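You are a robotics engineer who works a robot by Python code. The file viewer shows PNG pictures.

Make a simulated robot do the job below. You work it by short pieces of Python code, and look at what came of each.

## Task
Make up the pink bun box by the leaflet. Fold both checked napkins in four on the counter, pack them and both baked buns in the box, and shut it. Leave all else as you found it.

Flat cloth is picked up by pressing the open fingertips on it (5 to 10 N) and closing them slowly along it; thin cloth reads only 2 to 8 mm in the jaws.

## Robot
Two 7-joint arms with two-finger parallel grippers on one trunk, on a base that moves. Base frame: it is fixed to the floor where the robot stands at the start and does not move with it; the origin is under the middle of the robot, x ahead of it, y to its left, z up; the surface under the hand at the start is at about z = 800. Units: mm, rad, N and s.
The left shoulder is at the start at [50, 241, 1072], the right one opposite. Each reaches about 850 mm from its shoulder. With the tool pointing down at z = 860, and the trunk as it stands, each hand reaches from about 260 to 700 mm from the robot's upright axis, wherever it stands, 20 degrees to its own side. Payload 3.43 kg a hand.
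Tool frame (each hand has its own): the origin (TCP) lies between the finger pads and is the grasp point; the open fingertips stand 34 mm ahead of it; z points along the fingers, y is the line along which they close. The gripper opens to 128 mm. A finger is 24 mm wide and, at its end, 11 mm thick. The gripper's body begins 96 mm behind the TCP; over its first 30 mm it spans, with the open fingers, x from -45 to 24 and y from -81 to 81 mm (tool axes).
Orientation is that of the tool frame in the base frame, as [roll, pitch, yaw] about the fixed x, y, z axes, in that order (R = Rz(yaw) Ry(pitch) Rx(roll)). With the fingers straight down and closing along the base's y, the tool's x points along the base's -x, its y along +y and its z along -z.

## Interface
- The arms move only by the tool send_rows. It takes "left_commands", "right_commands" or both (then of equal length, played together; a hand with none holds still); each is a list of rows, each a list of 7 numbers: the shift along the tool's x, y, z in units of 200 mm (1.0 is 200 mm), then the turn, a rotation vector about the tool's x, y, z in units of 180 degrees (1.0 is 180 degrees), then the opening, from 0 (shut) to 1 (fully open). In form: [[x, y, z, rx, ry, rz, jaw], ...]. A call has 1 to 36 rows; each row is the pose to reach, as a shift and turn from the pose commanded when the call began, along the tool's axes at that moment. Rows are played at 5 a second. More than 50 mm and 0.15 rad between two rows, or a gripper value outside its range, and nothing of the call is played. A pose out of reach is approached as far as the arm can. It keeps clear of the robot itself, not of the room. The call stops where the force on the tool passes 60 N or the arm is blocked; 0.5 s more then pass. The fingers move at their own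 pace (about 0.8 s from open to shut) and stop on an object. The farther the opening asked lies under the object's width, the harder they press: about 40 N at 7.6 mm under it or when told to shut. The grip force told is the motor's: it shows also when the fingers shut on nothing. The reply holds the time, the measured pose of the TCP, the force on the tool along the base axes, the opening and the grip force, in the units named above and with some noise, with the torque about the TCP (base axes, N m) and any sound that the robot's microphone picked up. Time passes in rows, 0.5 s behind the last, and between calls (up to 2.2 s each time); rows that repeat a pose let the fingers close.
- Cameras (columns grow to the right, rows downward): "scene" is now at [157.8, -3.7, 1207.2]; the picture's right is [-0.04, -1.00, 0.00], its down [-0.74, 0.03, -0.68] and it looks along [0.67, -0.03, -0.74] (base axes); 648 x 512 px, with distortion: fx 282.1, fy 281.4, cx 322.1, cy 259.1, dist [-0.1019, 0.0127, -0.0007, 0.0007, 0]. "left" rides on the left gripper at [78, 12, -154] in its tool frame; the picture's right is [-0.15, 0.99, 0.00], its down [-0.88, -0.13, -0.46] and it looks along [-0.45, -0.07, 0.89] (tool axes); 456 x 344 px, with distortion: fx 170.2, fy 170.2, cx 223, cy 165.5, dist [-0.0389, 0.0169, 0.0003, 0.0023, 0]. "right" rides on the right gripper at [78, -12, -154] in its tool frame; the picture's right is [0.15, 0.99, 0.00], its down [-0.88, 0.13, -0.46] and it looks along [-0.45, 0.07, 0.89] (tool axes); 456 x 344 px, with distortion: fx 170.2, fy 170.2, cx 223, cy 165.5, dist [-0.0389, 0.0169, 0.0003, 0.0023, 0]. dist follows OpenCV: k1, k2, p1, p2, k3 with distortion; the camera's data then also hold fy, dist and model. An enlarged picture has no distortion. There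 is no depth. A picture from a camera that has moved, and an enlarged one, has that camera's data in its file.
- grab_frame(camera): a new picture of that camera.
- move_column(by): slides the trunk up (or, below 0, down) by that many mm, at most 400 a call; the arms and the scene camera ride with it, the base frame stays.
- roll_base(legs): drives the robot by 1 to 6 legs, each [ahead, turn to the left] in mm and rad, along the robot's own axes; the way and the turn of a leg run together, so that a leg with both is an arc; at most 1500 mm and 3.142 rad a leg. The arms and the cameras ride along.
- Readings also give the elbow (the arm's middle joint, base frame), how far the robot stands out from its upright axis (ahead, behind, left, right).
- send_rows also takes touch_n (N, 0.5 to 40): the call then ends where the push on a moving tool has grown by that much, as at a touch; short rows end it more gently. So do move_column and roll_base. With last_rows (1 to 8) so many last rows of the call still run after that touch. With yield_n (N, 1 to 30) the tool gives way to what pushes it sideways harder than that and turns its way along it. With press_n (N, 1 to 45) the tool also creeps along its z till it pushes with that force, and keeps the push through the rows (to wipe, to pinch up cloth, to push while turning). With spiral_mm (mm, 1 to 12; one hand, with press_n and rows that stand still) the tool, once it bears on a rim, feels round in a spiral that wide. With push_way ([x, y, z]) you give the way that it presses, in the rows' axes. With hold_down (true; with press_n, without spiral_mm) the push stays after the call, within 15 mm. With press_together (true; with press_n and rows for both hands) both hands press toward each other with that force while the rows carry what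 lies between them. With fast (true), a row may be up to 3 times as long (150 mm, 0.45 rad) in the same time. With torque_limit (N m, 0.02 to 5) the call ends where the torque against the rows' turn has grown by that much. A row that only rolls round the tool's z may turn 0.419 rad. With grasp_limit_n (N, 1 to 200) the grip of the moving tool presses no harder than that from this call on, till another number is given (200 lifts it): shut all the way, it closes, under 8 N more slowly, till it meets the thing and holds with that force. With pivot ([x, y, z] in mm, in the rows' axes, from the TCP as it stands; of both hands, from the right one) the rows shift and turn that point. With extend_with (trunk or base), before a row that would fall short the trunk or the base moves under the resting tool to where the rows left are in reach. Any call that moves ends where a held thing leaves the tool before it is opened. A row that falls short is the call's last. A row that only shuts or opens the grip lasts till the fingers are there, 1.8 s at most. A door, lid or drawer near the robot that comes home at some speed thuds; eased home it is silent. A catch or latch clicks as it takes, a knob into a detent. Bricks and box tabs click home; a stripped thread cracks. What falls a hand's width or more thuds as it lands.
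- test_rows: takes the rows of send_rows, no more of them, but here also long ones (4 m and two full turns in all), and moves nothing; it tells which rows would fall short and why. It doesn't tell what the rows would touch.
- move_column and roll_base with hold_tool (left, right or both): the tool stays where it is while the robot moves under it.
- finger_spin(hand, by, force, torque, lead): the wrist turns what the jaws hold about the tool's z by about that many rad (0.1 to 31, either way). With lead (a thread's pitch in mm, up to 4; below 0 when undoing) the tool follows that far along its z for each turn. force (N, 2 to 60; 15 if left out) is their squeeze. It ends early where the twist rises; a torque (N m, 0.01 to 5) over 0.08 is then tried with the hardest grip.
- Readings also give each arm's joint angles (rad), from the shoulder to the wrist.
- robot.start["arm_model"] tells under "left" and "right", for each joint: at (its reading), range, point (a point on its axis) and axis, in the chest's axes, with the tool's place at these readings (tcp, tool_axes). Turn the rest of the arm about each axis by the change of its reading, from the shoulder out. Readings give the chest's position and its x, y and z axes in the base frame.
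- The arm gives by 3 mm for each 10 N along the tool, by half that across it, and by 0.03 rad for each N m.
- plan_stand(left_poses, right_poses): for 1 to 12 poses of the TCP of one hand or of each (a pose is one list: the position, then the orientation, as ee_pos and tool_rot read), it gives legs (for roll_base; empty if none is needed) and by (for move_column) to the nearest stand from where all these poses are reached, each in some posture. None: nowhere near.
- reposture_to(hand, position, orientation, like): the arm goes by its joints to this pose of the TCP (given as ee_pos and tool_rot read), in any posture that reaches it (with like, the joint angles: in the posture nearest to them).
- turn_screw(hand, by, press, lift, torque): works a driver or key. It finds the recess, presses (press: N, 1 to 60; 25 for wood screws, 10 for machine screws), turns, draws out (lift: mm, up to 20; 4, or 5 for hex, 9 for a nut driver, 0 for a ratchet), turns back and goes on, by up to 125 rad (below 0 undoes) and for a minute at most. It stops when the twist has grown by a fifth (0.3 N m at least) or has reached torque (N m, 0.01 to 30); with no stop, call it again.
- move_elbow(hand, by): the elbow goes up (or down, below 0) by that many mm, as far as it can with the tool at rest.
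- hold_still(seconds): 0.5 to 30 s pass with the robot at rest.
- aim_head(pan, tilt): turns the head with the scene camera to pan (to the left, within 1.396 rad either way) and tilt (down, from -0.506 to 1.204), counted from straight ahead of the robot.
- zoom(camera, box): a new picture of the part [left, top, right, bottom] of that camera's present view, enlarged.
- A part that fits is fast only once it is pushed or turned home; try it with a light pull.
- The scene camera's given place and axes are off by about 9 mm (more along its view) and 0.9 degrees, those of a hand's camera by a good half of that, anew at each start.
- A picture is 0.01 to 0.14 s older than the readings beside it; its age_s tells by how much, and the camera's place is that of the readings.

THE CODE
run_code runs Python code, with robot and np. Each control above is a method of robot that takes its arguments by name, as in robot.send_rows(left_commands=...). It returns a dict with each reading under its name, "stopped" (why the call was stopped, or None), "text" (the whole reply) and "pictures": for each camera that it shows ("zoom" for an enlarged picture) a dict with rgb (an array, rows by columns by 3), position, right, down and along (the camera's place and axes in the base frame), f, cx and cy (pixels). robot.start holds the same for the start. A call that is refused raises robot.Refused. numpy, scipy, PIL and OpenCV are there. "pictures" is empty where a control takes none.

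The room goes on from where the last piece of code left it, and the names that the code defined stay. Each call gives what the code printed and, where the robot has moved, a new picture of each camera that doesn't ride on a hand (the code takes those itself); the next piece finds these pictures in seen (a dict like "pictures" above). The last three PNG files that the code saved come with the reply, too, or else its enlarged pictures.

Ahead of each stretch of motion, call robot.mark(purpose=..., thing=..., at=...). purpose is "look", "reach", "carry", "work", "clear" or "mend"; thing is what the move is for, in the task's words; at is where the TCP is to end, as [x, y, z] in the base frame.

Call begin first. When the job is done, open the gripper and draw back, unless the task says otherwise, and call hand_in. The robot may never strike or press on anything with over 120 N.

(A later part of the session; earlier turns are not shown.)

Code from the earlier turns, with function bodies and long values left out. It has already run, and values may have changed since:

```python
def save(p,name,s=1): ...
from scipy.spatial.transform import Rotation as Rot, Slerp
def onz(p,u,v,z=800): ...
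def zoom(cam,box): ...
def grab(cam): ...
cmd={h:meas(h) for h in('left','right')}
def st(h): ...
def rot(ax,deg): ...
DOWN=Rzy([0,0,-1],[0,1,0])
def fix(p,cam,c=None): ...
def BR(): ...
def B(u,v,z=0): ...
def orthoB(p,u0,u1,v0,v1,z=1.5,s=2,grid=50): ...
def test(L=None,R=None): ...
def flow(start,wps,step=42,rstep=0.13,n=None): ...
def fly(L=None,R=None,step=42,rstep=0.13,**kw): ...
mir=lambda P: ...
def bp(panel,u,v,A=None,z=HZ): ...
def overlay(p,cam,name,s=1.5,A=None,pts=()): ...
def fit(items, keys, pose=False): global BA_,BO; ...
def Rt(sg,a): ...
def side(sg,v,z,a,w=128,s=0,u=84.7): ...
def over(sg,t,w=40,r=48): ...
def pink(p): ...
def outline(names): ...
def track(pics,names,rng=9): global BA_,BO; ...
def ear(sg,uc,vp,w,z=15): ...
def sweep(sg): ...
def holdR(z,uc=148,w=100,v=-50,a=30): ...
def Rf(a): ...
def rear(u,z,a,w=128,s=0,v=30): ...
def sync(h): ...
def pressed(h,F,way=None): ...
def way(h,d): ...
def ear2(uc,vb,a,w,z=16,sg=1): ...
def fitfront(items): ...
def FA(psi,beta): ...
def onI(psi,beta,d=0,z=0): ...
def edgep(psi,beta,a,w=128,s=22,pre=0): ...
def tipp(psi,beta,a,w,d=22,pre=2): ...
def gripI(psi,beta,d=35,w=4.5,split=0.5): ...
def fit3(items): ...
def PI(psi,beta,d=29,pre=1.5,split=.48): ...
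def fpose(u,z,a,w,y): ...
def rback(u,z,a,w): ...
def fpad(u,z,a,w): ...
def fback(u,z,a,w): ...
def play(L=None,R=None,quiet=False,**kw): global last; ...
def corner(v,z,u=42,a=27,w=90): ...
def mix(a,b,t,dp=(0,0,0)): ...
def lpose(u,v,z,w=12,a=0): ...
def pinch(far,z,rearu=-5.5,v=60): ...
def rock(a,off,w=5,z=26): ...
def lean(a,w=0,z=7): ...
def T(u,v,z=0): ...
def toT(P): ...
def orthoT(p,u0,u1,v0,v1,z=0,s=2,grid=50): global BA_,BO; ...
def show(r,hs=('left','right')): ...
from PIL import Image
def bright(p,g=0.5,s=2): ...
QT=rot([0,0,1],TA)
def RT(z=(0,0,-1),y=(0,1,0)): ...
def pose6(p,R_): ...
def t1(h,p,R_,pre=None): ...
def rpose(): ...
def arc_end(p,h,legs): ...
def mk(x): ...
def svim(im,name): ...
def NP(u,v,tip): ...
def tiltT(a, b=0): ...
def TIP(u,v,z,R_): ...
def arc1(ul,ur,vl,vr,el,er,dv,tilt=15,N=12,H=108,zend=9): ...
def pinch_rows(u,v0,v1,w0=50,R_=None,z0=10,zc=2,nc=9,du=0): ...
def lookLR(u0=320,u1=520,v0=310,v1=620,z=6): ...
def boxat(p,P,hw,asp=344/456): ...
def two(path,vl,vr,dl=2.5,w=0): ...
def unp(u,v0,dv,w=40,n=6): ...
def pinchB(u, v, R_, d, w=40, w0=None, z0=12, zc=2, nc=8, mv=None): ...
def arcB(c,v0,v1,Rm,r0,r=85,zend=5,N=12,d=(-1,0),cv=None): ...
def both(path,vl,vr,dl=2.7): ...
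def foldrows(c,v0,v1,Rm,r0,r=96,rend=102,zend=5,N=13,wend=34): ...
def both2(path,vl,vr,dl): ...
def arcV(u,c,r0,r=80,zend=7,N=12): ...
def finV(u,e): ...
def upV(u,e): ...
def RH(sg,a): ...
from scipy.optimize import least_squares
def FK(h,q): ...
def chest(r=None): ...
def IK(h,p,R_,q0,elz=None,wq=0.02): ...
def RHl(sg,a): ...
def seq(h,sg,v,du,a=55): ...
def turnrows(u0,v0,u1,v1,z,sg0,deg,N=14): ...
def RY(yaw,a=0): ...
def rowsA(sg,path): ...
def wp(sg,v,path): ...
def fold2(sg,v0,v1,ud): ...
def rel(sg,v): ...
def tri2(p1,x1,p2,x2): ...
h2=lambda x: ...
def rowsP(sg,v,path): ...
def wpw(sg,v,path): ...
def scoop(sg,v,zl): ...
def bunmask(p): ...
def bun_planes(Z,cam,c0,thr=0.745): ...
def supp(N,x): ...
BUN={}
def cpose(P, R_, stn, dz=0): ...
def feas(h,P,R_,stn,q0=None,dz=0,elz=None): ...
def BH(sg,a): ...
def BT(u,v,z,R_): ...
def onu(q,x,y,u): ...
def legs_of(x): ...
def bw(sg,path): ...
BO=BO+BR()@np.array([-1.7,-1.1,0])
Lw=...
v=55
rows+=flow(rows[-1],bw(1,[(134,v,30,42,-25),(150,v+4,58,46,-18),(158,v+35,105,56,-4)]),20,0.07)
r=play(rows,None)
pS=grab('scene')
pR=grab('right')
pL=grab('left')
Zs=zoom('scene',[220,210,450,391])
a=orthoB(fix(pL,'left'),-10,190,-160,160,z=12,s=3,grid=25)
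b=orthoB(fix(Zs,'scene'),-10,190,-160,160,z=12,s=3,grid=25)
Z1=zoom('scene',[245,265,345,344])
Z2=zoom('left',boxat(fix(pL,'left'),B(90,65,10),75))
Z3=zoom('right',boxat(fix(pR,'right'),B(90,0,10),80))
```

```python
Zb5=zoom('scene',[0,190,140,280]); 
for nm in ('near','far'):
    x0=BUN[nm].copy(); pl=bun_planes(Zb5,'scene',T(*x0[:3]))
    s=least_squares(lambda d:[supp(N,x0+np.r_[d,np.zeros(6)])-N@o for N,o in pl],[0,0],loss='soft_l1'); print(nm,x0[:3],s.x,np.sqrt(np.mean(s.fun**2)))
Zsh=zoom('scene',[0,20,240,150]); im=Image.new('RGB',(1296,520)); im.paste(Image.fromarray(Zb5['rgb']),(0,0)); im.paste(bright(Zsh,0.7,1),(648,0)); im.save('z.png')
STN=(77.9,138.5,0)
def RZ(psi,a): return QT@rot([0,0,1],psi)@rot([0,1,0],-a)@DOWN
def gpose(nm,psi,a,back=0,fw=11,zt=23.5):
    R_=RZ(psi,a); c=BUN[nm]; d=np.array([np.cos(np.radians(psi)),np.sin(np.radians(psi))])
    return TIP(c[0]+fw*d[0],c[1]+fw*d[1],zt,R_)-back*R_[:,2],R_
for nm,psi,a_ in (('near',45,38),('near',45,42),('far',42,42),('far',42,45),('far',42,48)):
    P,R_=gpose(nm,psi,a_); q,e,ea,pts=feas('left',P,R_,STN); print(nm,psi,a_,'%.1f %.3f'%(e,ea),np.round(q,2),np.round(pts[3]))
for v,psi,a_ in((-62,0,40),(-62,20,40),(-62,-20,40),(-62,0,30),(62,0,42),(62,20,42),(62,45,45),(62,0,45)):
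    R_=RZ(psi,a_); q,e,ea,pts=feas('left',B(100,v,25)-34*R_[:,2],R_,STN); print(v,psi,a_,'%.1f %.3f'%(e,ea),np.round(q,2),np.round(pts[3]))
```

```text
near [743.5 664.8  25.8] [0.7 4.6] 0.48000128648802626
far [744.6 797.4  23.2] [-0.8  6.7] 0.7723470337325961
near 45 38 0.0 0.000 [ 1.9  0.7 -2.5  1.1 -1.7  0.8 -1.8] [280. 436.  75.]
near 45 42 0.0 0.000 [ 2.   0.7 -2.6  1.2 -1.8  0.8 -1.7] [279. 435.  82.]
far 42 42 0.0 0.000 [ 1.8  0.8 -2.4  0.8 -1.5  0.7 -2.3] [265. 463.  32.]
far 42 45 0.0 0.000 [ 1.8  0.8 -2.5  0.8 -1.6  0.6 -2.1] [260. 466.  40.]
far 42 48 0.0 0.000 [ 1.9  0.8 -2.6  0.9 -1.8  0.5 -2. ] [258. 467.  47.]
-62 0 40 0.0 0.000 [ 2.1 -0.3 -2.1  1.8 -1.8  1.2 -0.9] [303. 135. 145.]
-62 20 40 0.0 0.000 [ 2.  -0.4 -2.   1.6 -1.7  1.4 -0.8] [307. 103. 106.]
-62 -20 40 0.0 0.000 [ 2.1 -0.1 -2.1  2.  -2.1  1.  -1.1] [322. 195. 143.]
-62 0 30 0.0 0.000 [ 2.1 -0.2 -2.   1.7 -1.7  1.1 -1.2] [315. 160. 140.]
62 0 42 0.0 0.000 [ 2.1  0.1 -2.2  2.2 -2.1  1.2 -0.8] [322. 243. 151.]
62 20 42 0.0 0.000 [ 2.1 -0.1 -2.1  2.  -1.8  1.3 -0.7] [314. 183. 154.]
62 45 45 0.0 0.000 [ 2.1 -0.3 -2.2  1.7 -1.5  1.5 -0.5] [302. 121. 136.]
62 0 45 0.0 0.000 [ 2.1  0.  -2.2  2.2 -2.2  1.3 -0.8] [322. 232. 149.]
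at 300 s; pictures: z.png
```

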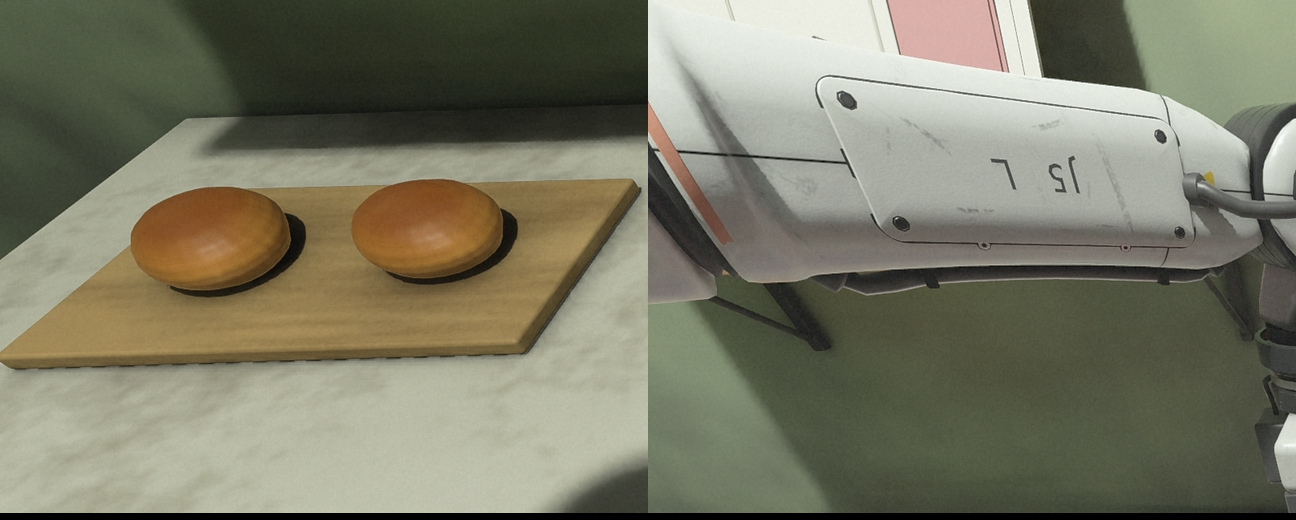

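```python
q=fix(pS,'scene'); Pb=onu(q,221,43,925); print('shelf back corner',Pb,'front corner',toT(onz(q,187,67,800+Pb[2])),toT(onz(q,2,87,800+Pb[2])))
for nm in BUN: BUN[nm][1]+=3
P1,R1=gpose('near',45,36,back=75); P0,R0n=gpose('near',45,36,back=135)
Rm=Rot.from_matrix([cmd['left'][1],R1]); sl=Slerp([0,1],Rm)
Lw=[(T(615,330,160),sl(0.45).as_matrix(),85),(T(635,520,140),sl(0.88).as_matrix(),105),(P1,R1,108)]
a=flow(st('left'),Lw,40,0.12); print(len(a))
r=test(list(a),None)
qq=None
for p,R_,w in a[::2]:
    qq,e,ea,pts=feas('left',p,R_,STN,qq); print(toT(p),'wrist',toT(p-236*R_[:,2]),'cam',toT(p+R_@np.array([78,12,-154])),np.round(qq,2))
```

```text
shelf back corner [925.  304.6 336.4] front corner [705.4 304.7 336.4] [735.5 642.8 336.4]
14
every row is in reach
[582.7 211.2 143.7] wrist [594.7 202.9 379.2] cam [576.6 128.1 295.3] [ 2.1  0.2 -2.   1.3 -1.   1.5 -0.7]
[602.8 275.5 156.4] wrist [595.3 237.7 389.2] cam [571.3 177.6 295.6] [ 2.1  0.3 -2.   1.3 -1.1  1.5 -0.9]
[617.1 343.4 159.8] wrist [586.8 281.4 385.5] cam [560.4 237.1 284.1] [ 2.2  0.4 -2.1  1.4 -1.3  1.5 -1.1]
[622.7 418.5 154.3] wrist [571.8 340.8 371.3] cam [545.6 309.9 264.9] [ 2.2  0.6 -2.2  1.6 -1.4  1.4 -1.2]
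[629.1 493.3 144.2] wrist [556.3 403.6 350.1] cam [532.4 386.5 240.1] [ 2.2  0.7 -2.3  1.7 -1.6  1.4 -1.4]
[651.5 558.6 132.3] wrist [564.3 463.5 329.9] cam [542.9 455.  218.5] [ 2.2  0.8 -2.4  1.6 -1.7  1.2 -1.6]
[695.6 618.9 115.4] wrist [599.4 521.3 307.5] cam [579.9 518.1 195.4] [ 2.1  0.8 -2.4  1.4 -1.8  1.1 -1.8]
at 300 s; pictures: scene
```

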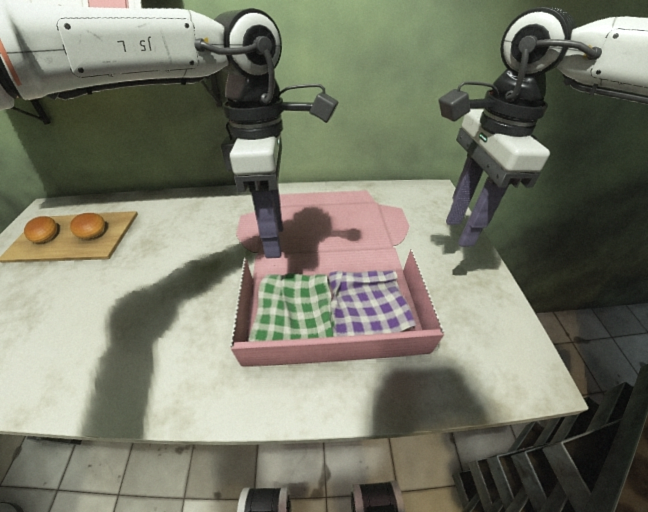

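```python
Lw=[(T(590,330,155),sl(0.45).as_matrix(),85),(T(620,515,138),sl(0.88).as_matrix(),105),(P1,R1,108)]
robot.mark(purpose='reach',thing='nearer bun',at=[float(x) for x in P1])
r=fly(Lw,None,40,0.12)
pL=grab('left'); Zl=zoom('left',boxat(fix(pL,'left'),T(744,700,25),120)); 
im=Image.new('RGB',(1824,688)); im.paste(bright(pL,0.9,2),(0,0)); im.paste(bright(Zl,0.9,2),(912,0)); im.save('h.png')
for nm in ('near','far'):
    x0=BUN[nm].copy(); pl=bun_planes(pL,'left',T(*x0[:3]),0.78)
    if pl:
        s=least_squares(lambda d:[supp(N,x0+np.r_[d,np.zeros(6)])-N@o for N,o in pl],[0,0],loss='soft_l1'); print(nm,x0[:3],s.x,np.sqrt(np.mean(s.fun**2)))
```

```text
t 303.7 stopped: None
  left [803.2 500.5 911.4] [-180.    35.9 -144.8] F [2.9, -0.3, -2.7] T [-0.02, -0.02, 0.36] w 107.4 g 0.0 q [1.96, 0.9, -2.12, 1.32, -1.88, 1.18, -1.85] el [421.0, 548.0, 1144.0]
  > left joints allow a turn about the tool's z of: [1.047, -4.887]
near [743.5 667.8  25.8] [-2.4 -0.1] 0.6377794171133201
at 304 s; pictures: scene, h.png
```

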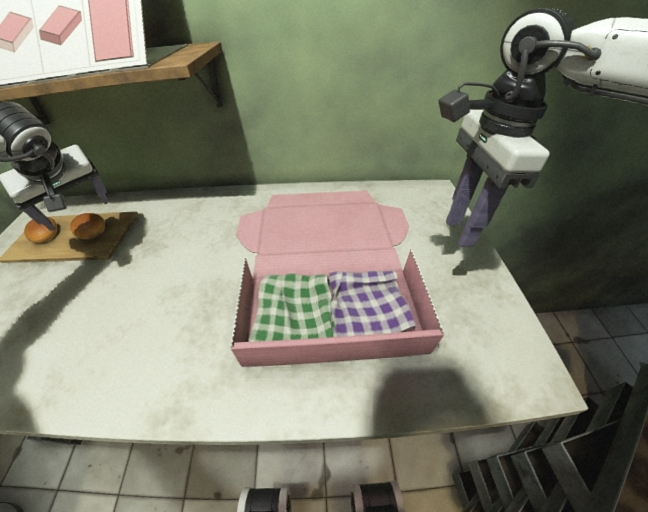

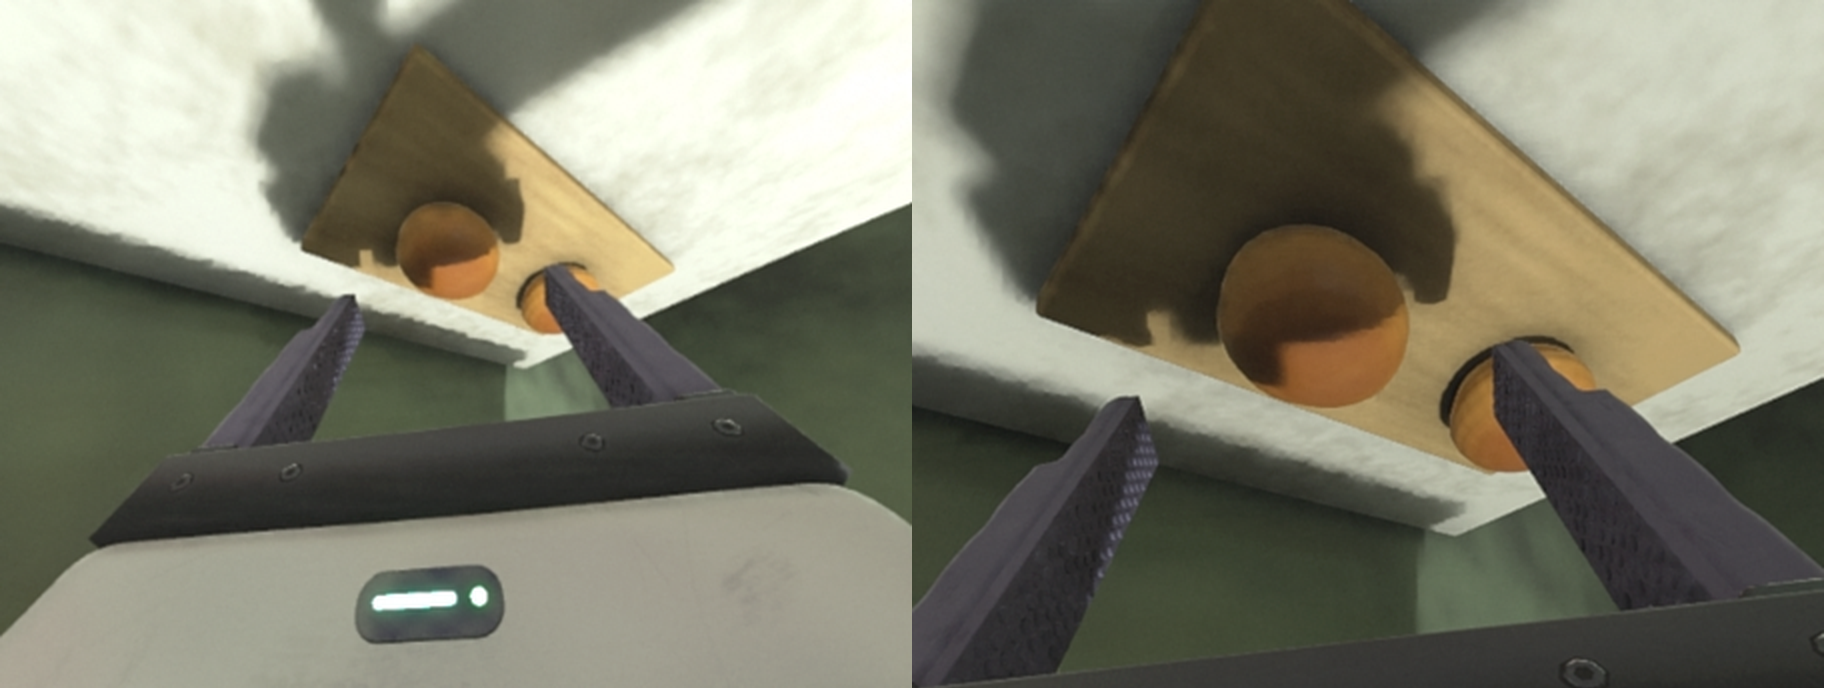

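```python
BUN['near'][0]-=2; BUN['far'][0]-=2
Pg,Rg=gpose('near',45,36,zt=24,fw=10)
a=flow(st('left'),[(Pg,Rg,96)],24)
robot.mark(purpose='reach',thing='nearer bun',at=[float(x) for x in Pg])
r=play(a+[(Pg,Rg,0),(Pg,Rg,0)],None,grasp_limit_n=9)
pL=grab('left'); Zs=zoom('scene',[20,170,160,280])
im=Image.new('RGB',(1824,688)); im.paste(bright(pL,0.9,2),(0,0)); im.paste(bright(Zs,0.8,1),(912,0)); im.save('h.png')
```

```text
t 310.9 stopped: None
  left [836.  525.  851.3] [-179.8   35.9 -144.6] F [0.4, -0.5, -1.2] T [0.29, -0.24, 0.11] w 27.5 g 5.2 q [1.79, 0.83, -2.11, 1.09, -1.86, 1.01, -1.92] el [443.0, 529.0, 1113.1]
  > left joints allow a turn about the tool's z of: [1.047, -5.061]
  >> left_mean force: [-0.04, -0.64, -1.28]
  >> right_mean force: [1.17, 0.57, -0.11]
at 311 s; pictures: scene, h.png
```

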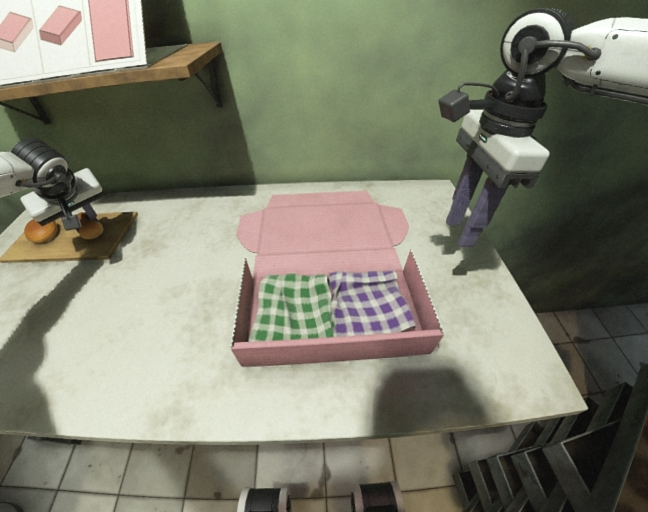

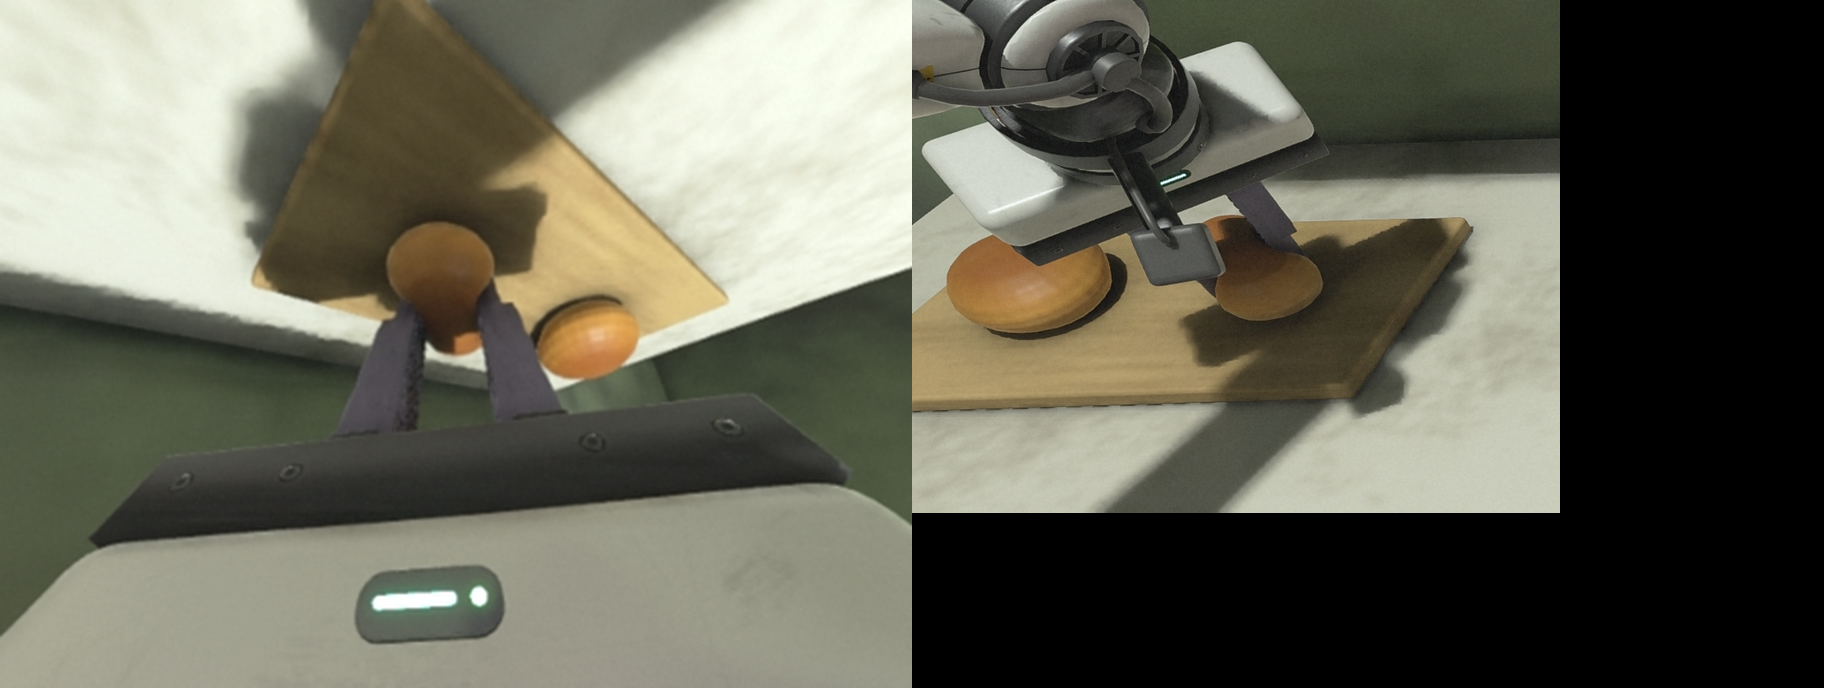

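```python
robot.mark(purpose='mend',thing='nearer bun, squeezed too far',at=[float(x) for x in Pg])
r=play([(Pg,Rg,58),(Pg,Rg,58)],None)
pL=grab('left'); Zs=zoom('scene',[30,190,130,269]); Zl=zoom('left',[160,90,290,200])
im=Image.new('RGB',(1824,780)); im.paste(bright(Zl,0.8,2),(0,0)); im.paste(bright(Zs,0.7,1),(912,0)); im.save('h.png')
print(r['text'])
```

```text
t 311.9 stopped: None
  left [835.9 525.  851.1] [-179.8   35.9 -144.6] F [0.5, -0.6, -2.4] T [0.29, -0.23, 0.11] w 58.3 g 0.1 q [1.79, 0.83, -2.11, 1.09, -1.86, 1.02, -1.92] el [442.0, 529.0, 1113.0]
  > left joints allow a turn about the tool's z of: [1.047, -5.061]
  >> left_mean force: [0.45, -0.58, -2.04]
  >> right_mean force: [1.18, 0.55, -0.11]
time_s: 311.9
left_ee_pos: [835.9, 525.0, 851.1]
left_tool_rot: [-3.138, 0.627, -2.524]
left_force: [0.5, -0.6, -2.4]
left_mean force: [0.45, -0.58, -2.04]
left_ft_torque: [0.29, -0.23, 0.11]
left_width: 58.3
left_finger_force: 0.1
left_joint angles: [1.789, 0.827, -2.107, 1.093, -1.864, 1.016, -1.922]
left_elbow: [442.0, 529.0, 1113.0]
right_ee_pos: [544.7, -206.3, 948.9]
right_tool_rot: [3.14, -0.003, 1.424]
right_force: [1.2, 0.6, -0.2]
right_mean force: [1.18, 0.55, -0.11]
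right_ft_torque: [-0.15, 0.31, -0.17]
right_width: 42.5
right_finger_force: 0.0
right_joint angles: [2.122, 0.744, -2.018, 1.58, -1.173, 1.513, -0.86]
right_elbow: [281.0, -352.0, 1193.0]
left joints allow a turn about the tool's z of: [1.047, -5.061]
trunk travel left (down, up): [-245.0, 156.0]
robot x, y, heading: [100.5, 123.2, -0.172]
stands out: [710.0, 280.0, 570.0, 510.0]
chest position: [99.3, 123.2, 1074.4]
chest axes: [[0.9855, -0.1699, 0.0], [0.1699, 0.9855, 0.0], [0.0, 0.0, 1.0]]
head pan, tilt: [-0.051, 0.829]
at 312 s; pictures: scene, h.png
```

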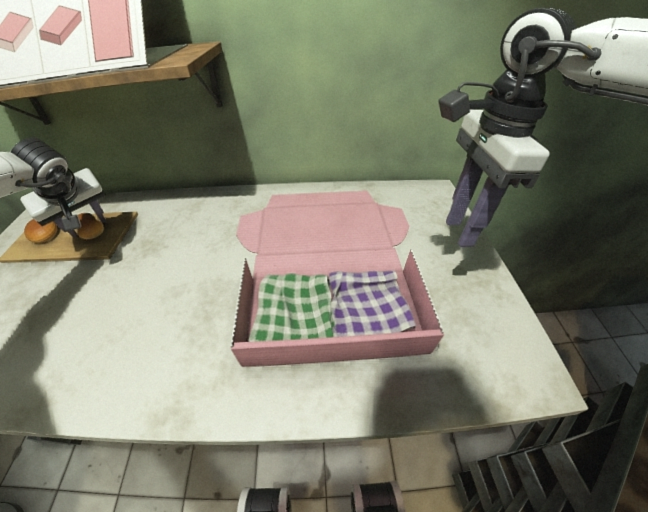

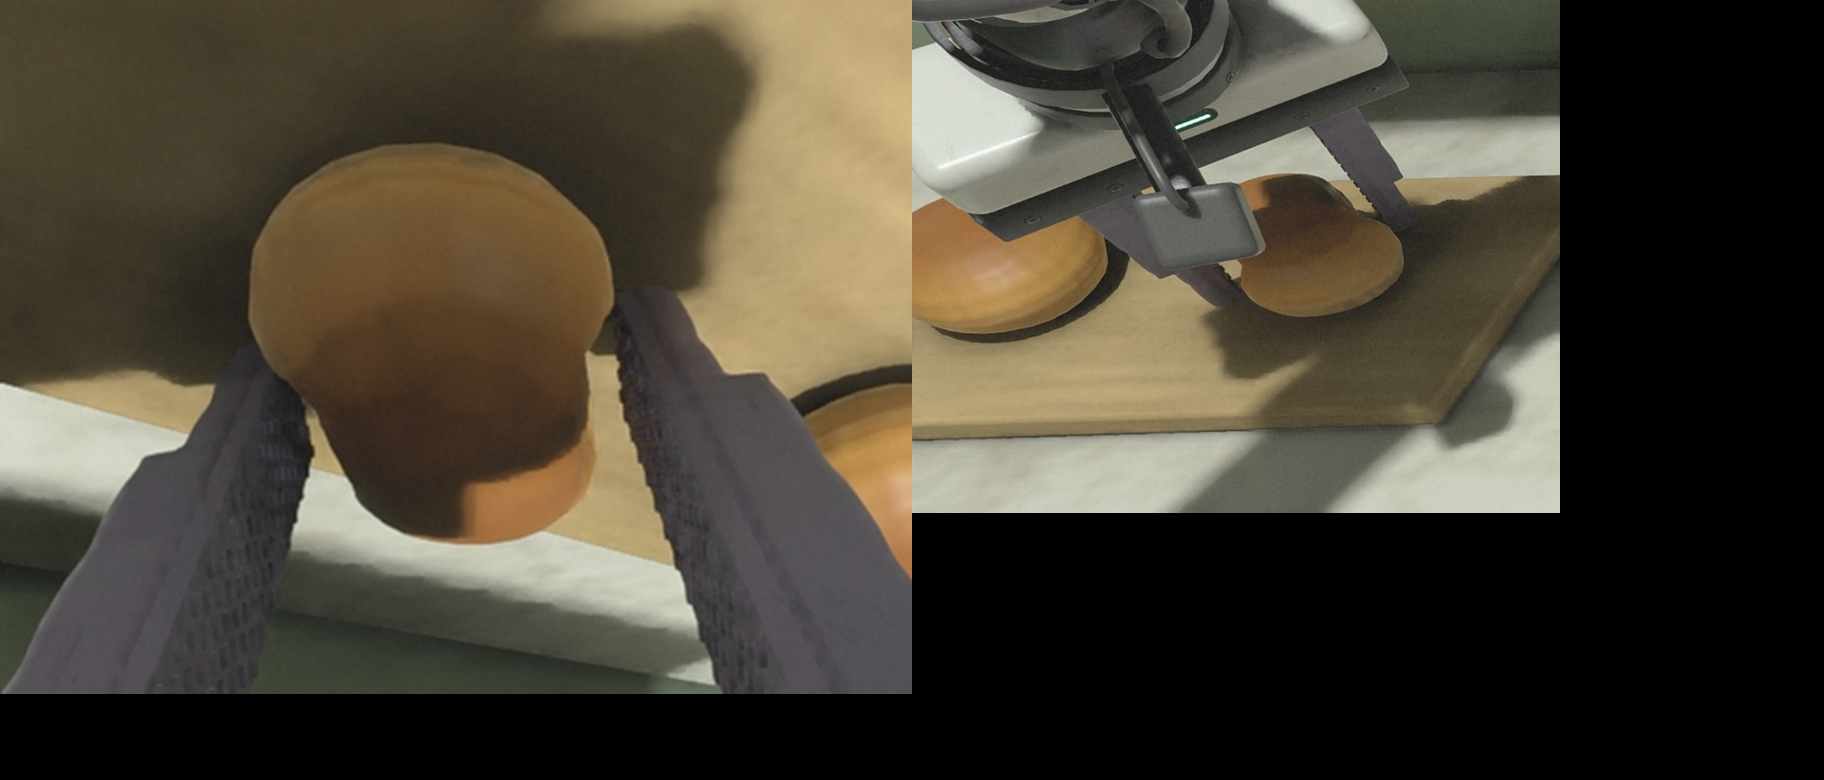

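```python
ims=[bright(Zl,0.8,1)]
for t in (2,4):
    last=robot.hold_still(seconds=t); print(last['time_s'],last['left_width'],last['left_finger_force'])
    Zl=zoom('left',[160,90,290,200]); ims.append(bright(Zl,0.8,1))
im=Image.new('RGB',(456*3,350))
for i,I in enumerate(ims): im.paste(I,(456*i,0))
im.resize((1824,467)).save('h.png')
```

```text
313.9 58.3 0.0
317.9 58.3 0.0
at 318 s; pictures: scene, h.png
```

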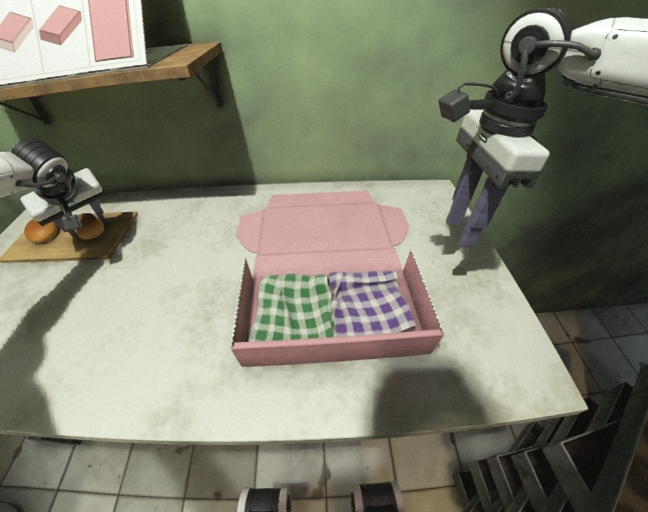

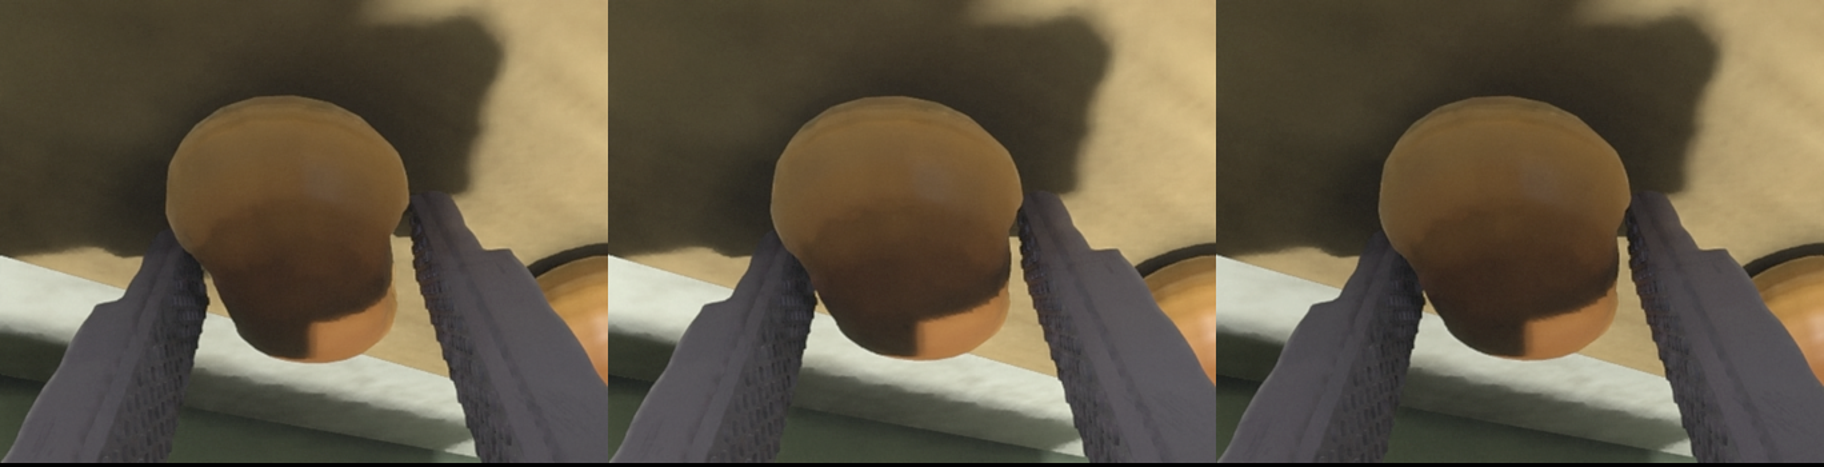

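```python
robot.mark(purpose='reach',thing='nearer bun',at=[float(x) for x in Pg])
r=play([(Pg,Rg,43)],None)
print('g',r['left_finger_force'])
if r['left_finger_force']>0.7:
    Pu=Pg+QT@np.array([-8,-8,28.])
    robot.mark(purpose='carry',thing='nearer bun',at=[float(x) for x in Pu])
    r=fly([(Pu,Rg,43)],None,12)
Zl=zoom('left',[160,90,290,200]); Zs=zoom('scene',[30,180,130,259])
im=Image.new('RGB',(1824,700)); im.paste(bright(Zl,0.8,2),(0,0)); im.paste(bright(Zs,0.7,1),(912,0)); im.save('h.png')
```

```text
t 319.5 stopped: None
  left [836.  524.8 851.4] [-179.8   35.9 -144.6] F [0.4, -0.5, -2.1] T [0.28, -0.26, 0.1] w 41.8 g 2.4 q [1.79, 0.83, -2.11, 1.09, -1.86, 1.02, -1.92] el [442.0, 529.0, 1113.0]
  > left joints allow a turn about the tool's z of: [1.047, -5.061]
  >> left_mean force: [0.43, -0.6, -2.3]
  >> right_mean force: [1.18, 0.57, -0.05]
g 2.4
t 320.6 stopped: None
  left [827.1 518.8 879.2] [-179.8   35.9 -144.6] F [2.8, 1.4, -4.7] T [0.12, -0.1, -0.06] w 41.8 g 2.4 q [1.86, 0.86, -2.1, 1.17, -1.87, 1.08, -1.92] el [435.0, 536.0, 1126.0]
  > left joints allow a turn about the tool's z of: [1.047, -5.061]
at 321 s; pictures: scene, h.png
```

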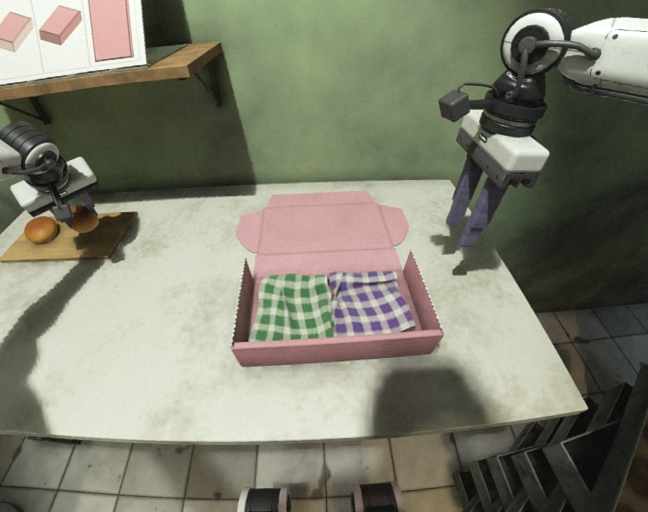

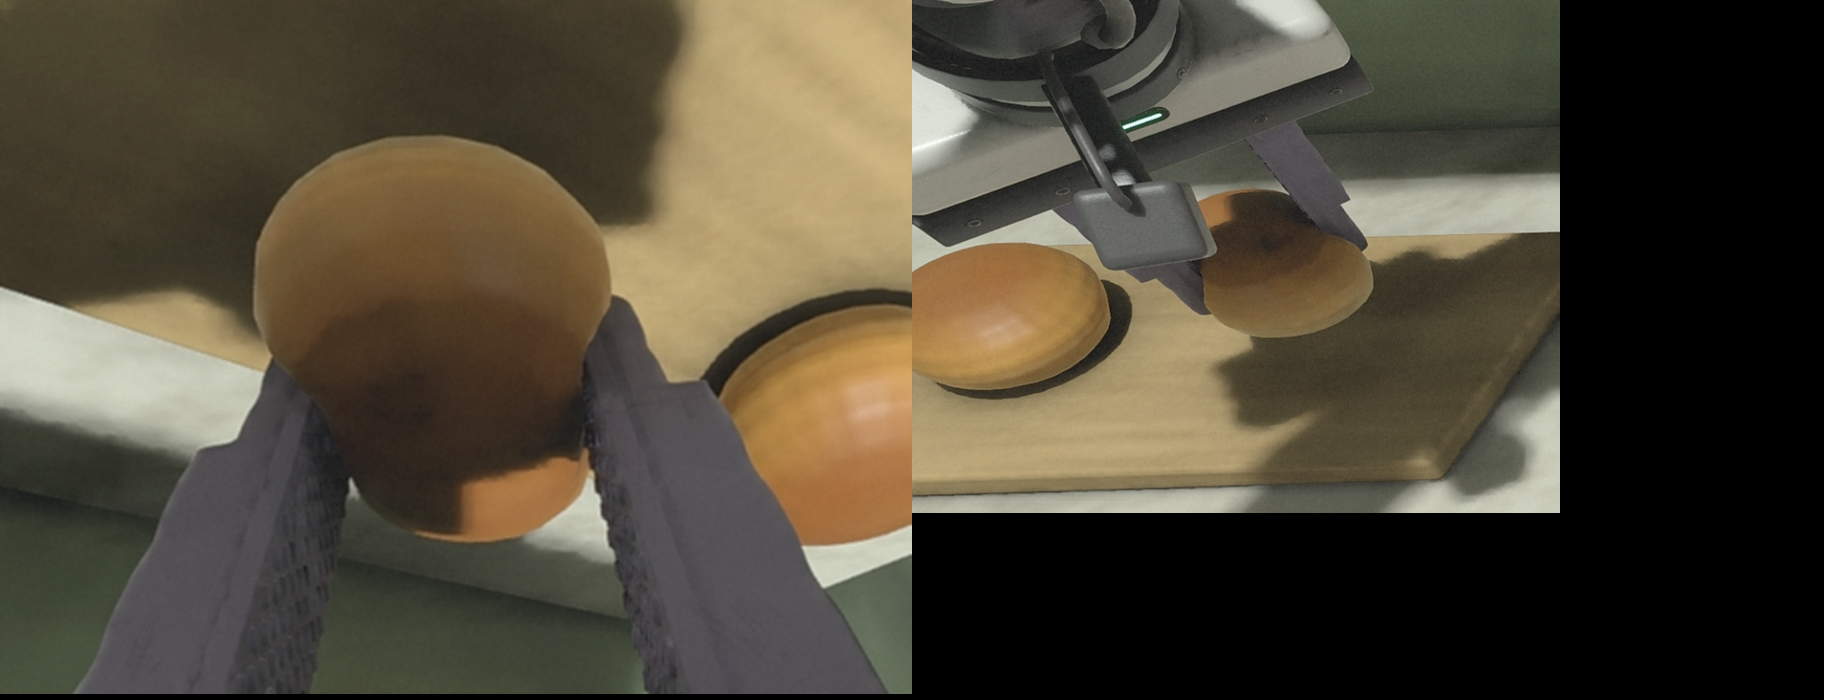

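```python
def BZ(psi,a): return BR()@rot([0,0,1],psi)@rot([0,1,0],-a)@DOWN
Rp=BZ(0,36)
Lw=[(TIP(690,600,92,RZ(38,36)),RZ(38,36),43),(TIP(600,380,112,RZ(18,36)),RZ(18,36),43),(BT(108,90,108,BZ(4,36)),BZ(4,36),43),(BT(101,-50,80,Rp),Rp,43),(BT(101,-62,45,Rp),Rp,43)]
a=flow(st('left'),Lw,38,0.1); a+=flow(a[-1],[(BT(101,-62,26,Rp),Rp,43)],10); print(len(a))
r=test(list(a),None)
if 'every row is in reach' in r['text']:
    robot.mark(purpose='carry',thing='first bun into the box',at=[float(x) for x in a[-1][0]])
    r=play(a,None)
    pL=grab('left');pR=grab('right'); Zr=zoom('right',boxat(fix(pR,'right'),B(90,-62,25),75))
    im=Image.new('RGB',(1824,700)); im.paste(bright(pL,0.9,2),(0,0)); im.paste(bright(Zr,0.8,2),(912,0)); im.save('h.png')
```

```text
23
every row is in reach
t 325.6 stopped: None
  left [500.2 -46.2 852.8] [179.8  36.  171.3] F [3.9, 1.3, 0.0] T [0.01, 0.62, 0.21] w 41.8 g 1.2 q [1.9, -0.18, -1.91, 1.77, -1.91, 1.38, -1.09] el [460.0, 231.0, 1166.0]
  > left joints allow a turn about the tool's z of: [1.92, -4.538]
at 326 s; pictures: scene, h.png
```

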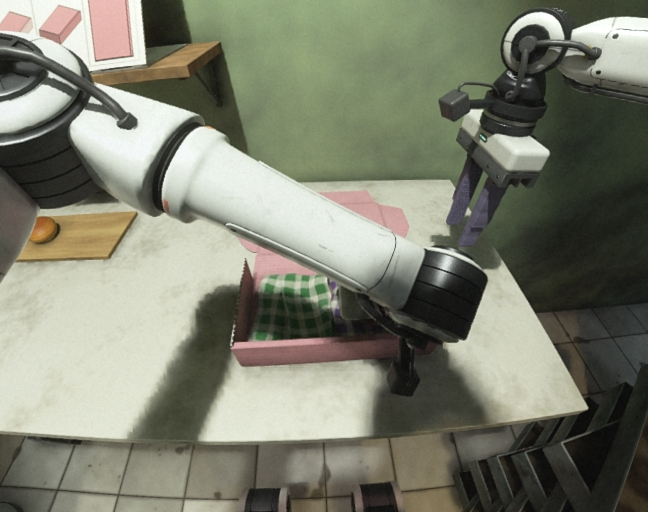

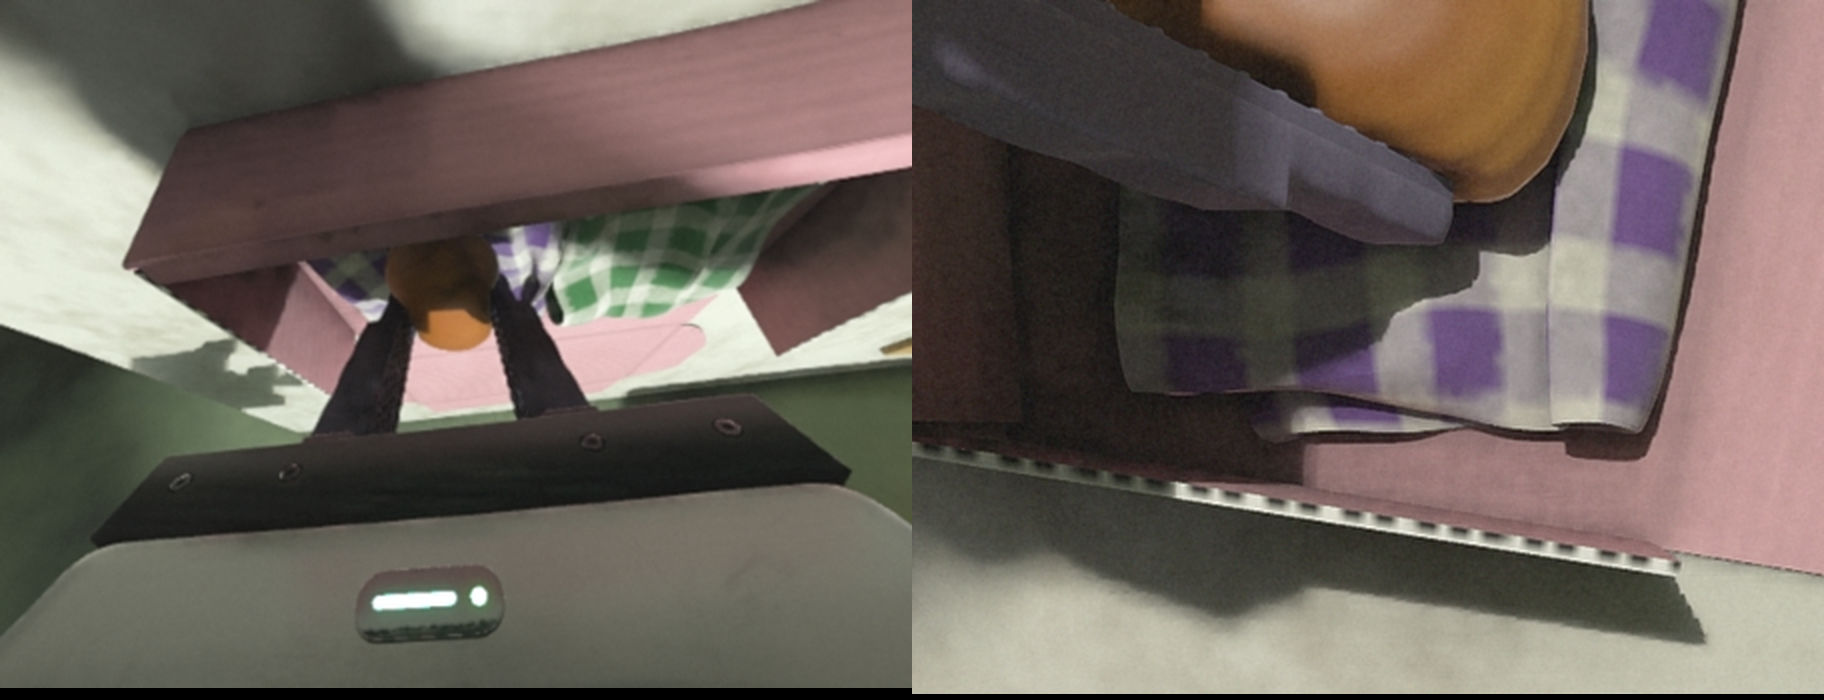

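```python
P2,R2=gpose('far',45,41,back=70,zt=25,fw=10)
p=cmd['left'][0]
Lw=[(p-50*Rp[:,2]+[0,0,5],Rp,88),(BT(70,20,115,BZ(4,36)),BZ(4,36),96),(TIP(570,400,125,RZ(22,38)),RZ(22,38),100),(TIP(675,690,100,RZ(42,41)),RZ(42,41),100),(P2,R2,100)]
a=[(p,Rp,82)]; a+=flow(a[0],Lw,42,0.12); print(len(a))
r=test(list(a),None)
if 'every row is in reach' in r['text']:
    robot.mark(purpose='reach',thing='second bun',at=[float(x) for x in P2])
    r=play(a,None,grasp_limit_n=200)
    pL=grab('left');pR=grab('right'); Zs=zoom('scene',[300,240,450,358]); Zl=zoom('left',boxat(fix(pL,'left'),T(*BUN['far'][:3]),70))
    im=Image.new('RGB',(1824,700)); im.paste(bright(Zl,0.9,2),(0,0)); im.paste(bright(Zs,0.8,1).resize((880,693)),(912,0)); im.save('h.png')
    x0=BUN['far'].copy(); pl=bun_planes(Zl,'left',T(*x0[:3]),0.76)
    s=least_squares(lambda d:[supp(N,x0+np.r_[d,np.zeros(6)])-N@o for N,o in pl],[0,0],loss='soft_l1'); print(x0[:3],s.x,np.sqrt(np.mean(s.fun**2)))
```

```text
22
every row is in reach
t 330.9 stopped: None
  left [821.  628.3 903.5] [ 179.9   40.9 -145. ] F [2.4, 2.6, -3.8] T [-0.18, -0.21, 0.06] w 99.7 g 0.0 q [1.9, 1.03, -2.09, 1.12, -1.92, 0.98, -2.11] el [399.0, 578.0, 1119.0]
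  > left joints allow a turn about the tool's z of: [0.873, -5.236]
[742.6 800.4  23.2] [-0.4  0.9] 0.6756027553959312
at 331 s; pictures: scene, h.png
```

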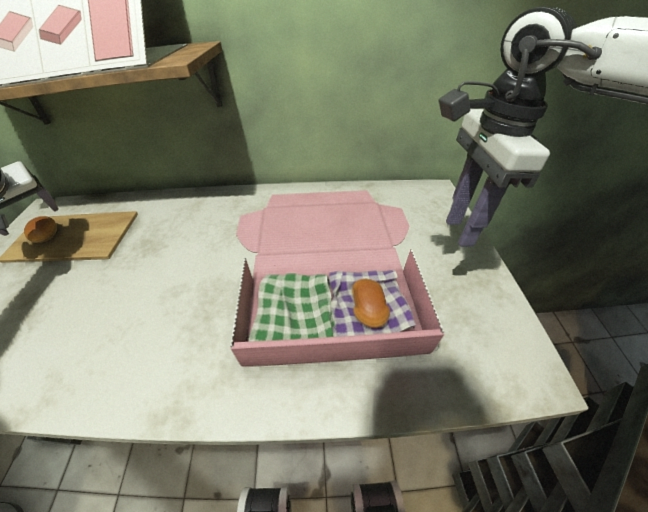

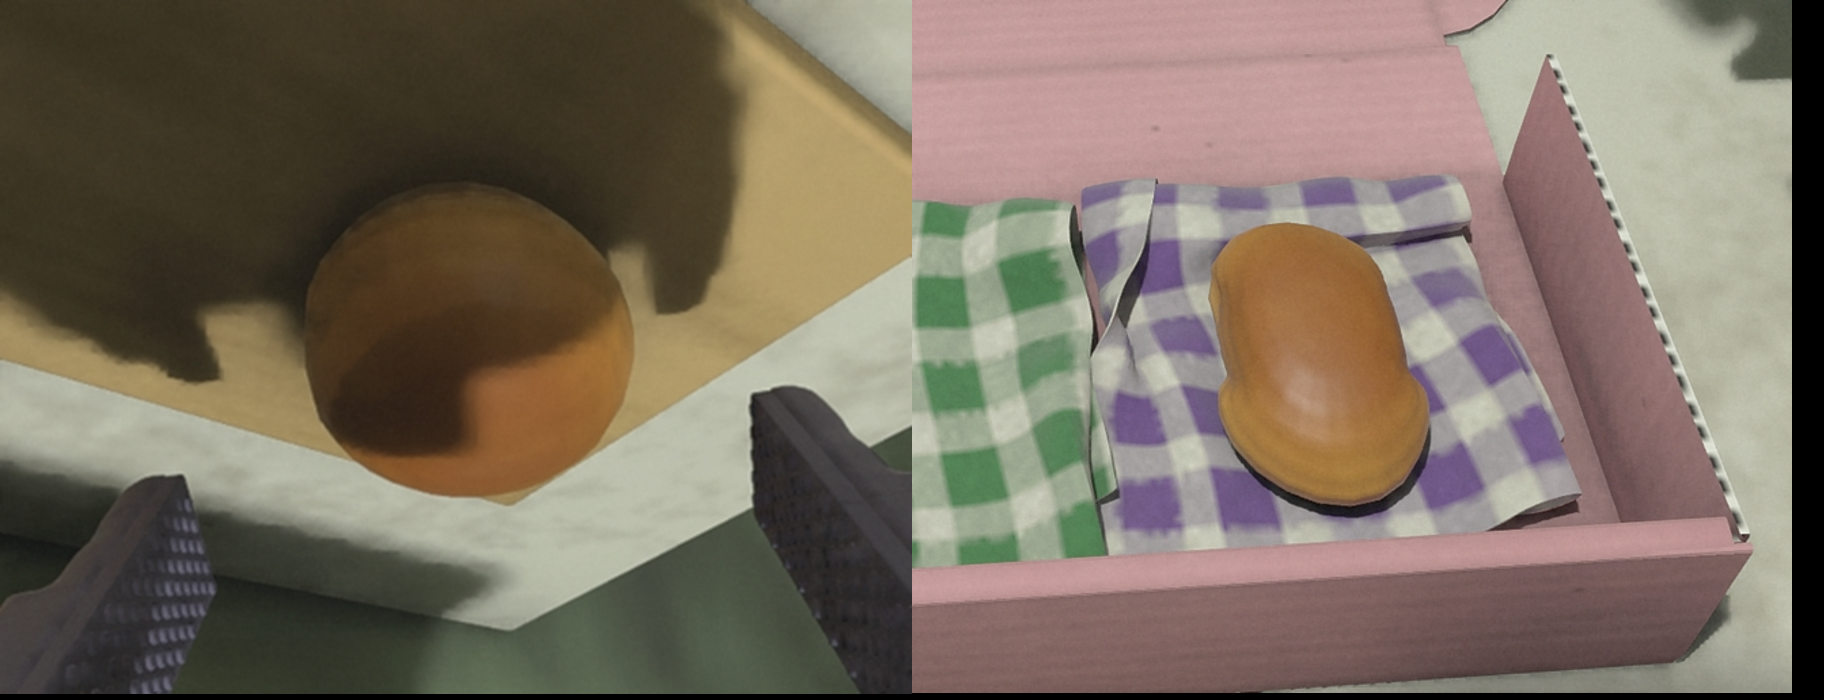

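```python
Pg,Rg=gpose('far',45,41,zt=24.5,fw=11)
a=flow(st('left'),[(Pg,Rg,88)],24)
robot.mark(purpose='reach',thing='second bun',at=[float(x) for x in Pg])
r=play(a+[(Pg,Rg,88),(Pg,Rg,63)],None)
Zl=zoom('left',[160,90,290,200]); svim(bright(Zl,0.8,2),'h.png')
```

```text
t 332.8 stopped: None
  left [858.8 654.5 849.8] [-180.    40.9 -144.9] F [1.9, 1.6, -3.6] T [-0.01, -0.25, 0.18] w 62.9 g 1.1 q [1.66, 0.87, -2.04, 0.72, -1.75, 0.81, -2.3] el [438.0, 538.0, 1084.0]
  > left joints allow a turn about the tool's z of: [0.698, -5.236]
  >> left_mean force: [2.09, 1.57, -3.53]
  >> right_mean force: [1.73, -0.42, -0.02]
at 333 s; pictures: scene, h.png
```

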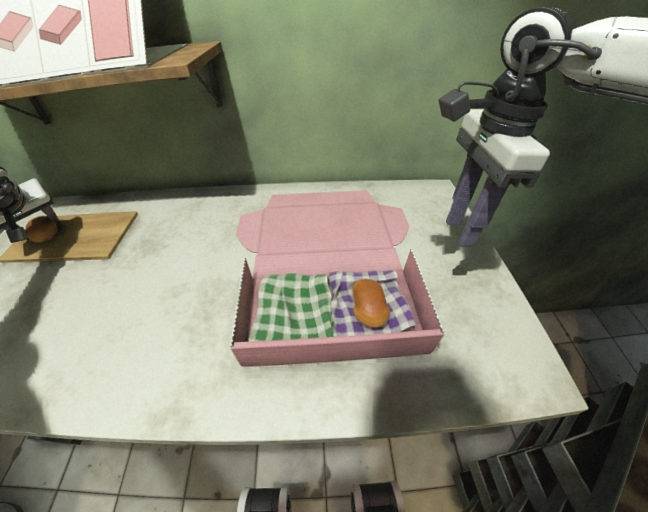

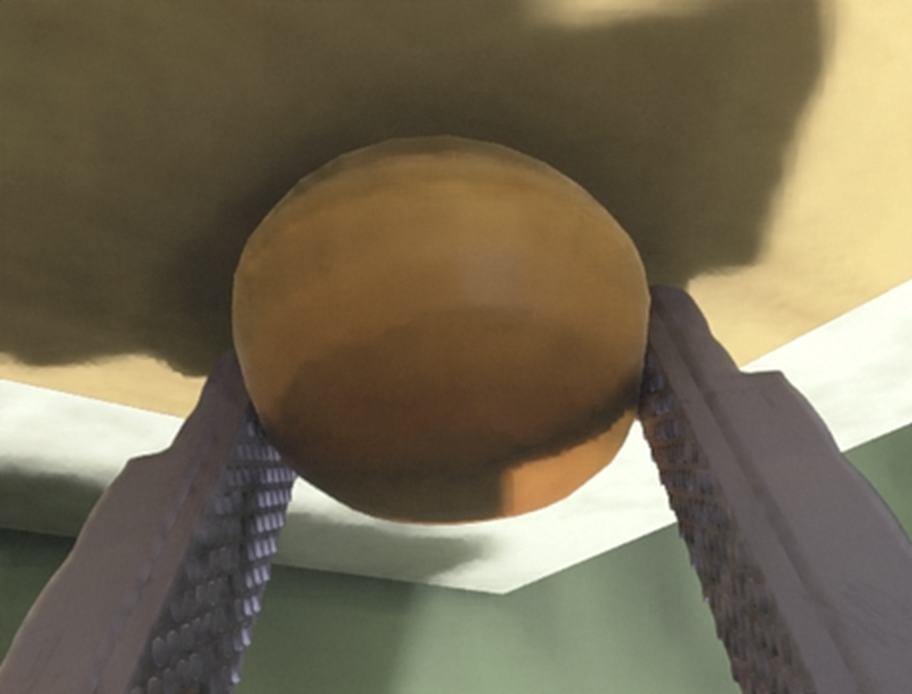

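```python
Pu=Pg+QT@np.array([-9,-9,26.])
robot.mark(purpose='carry',thing='second bun',at=[float(x) for x in Pu])
a=[(Pg,Rg,59.5)]; a+=flow(a[0],[(Pu,Rg,59.5)],12)
r=play(a,None)
Z0=Zl; Zl=zoom('left',[160,90,290,200]); svim(np.hstack([np.array(bright(Z0,0.8,2)),np.array(bright(Zl,0.8,2))]),'h.png')
```

```text
t 334.4 stopped: None
  left [848.4 647.6 875.6] [-180.    40.9 -144.9] F [3.6, 1.3, -5.7] T [0.22, -0.01, 0.31] w 59.2 g 0.6 q [1.77, 0.92, -2.1, 0.86, -1.79, 0.86, -2.23] el [426.0, 552.0, 1105.0]
  > left joints allow a turn about the tool's z of: [0.698, -5.236]
at 334 s; pictures: scene, h.png
```

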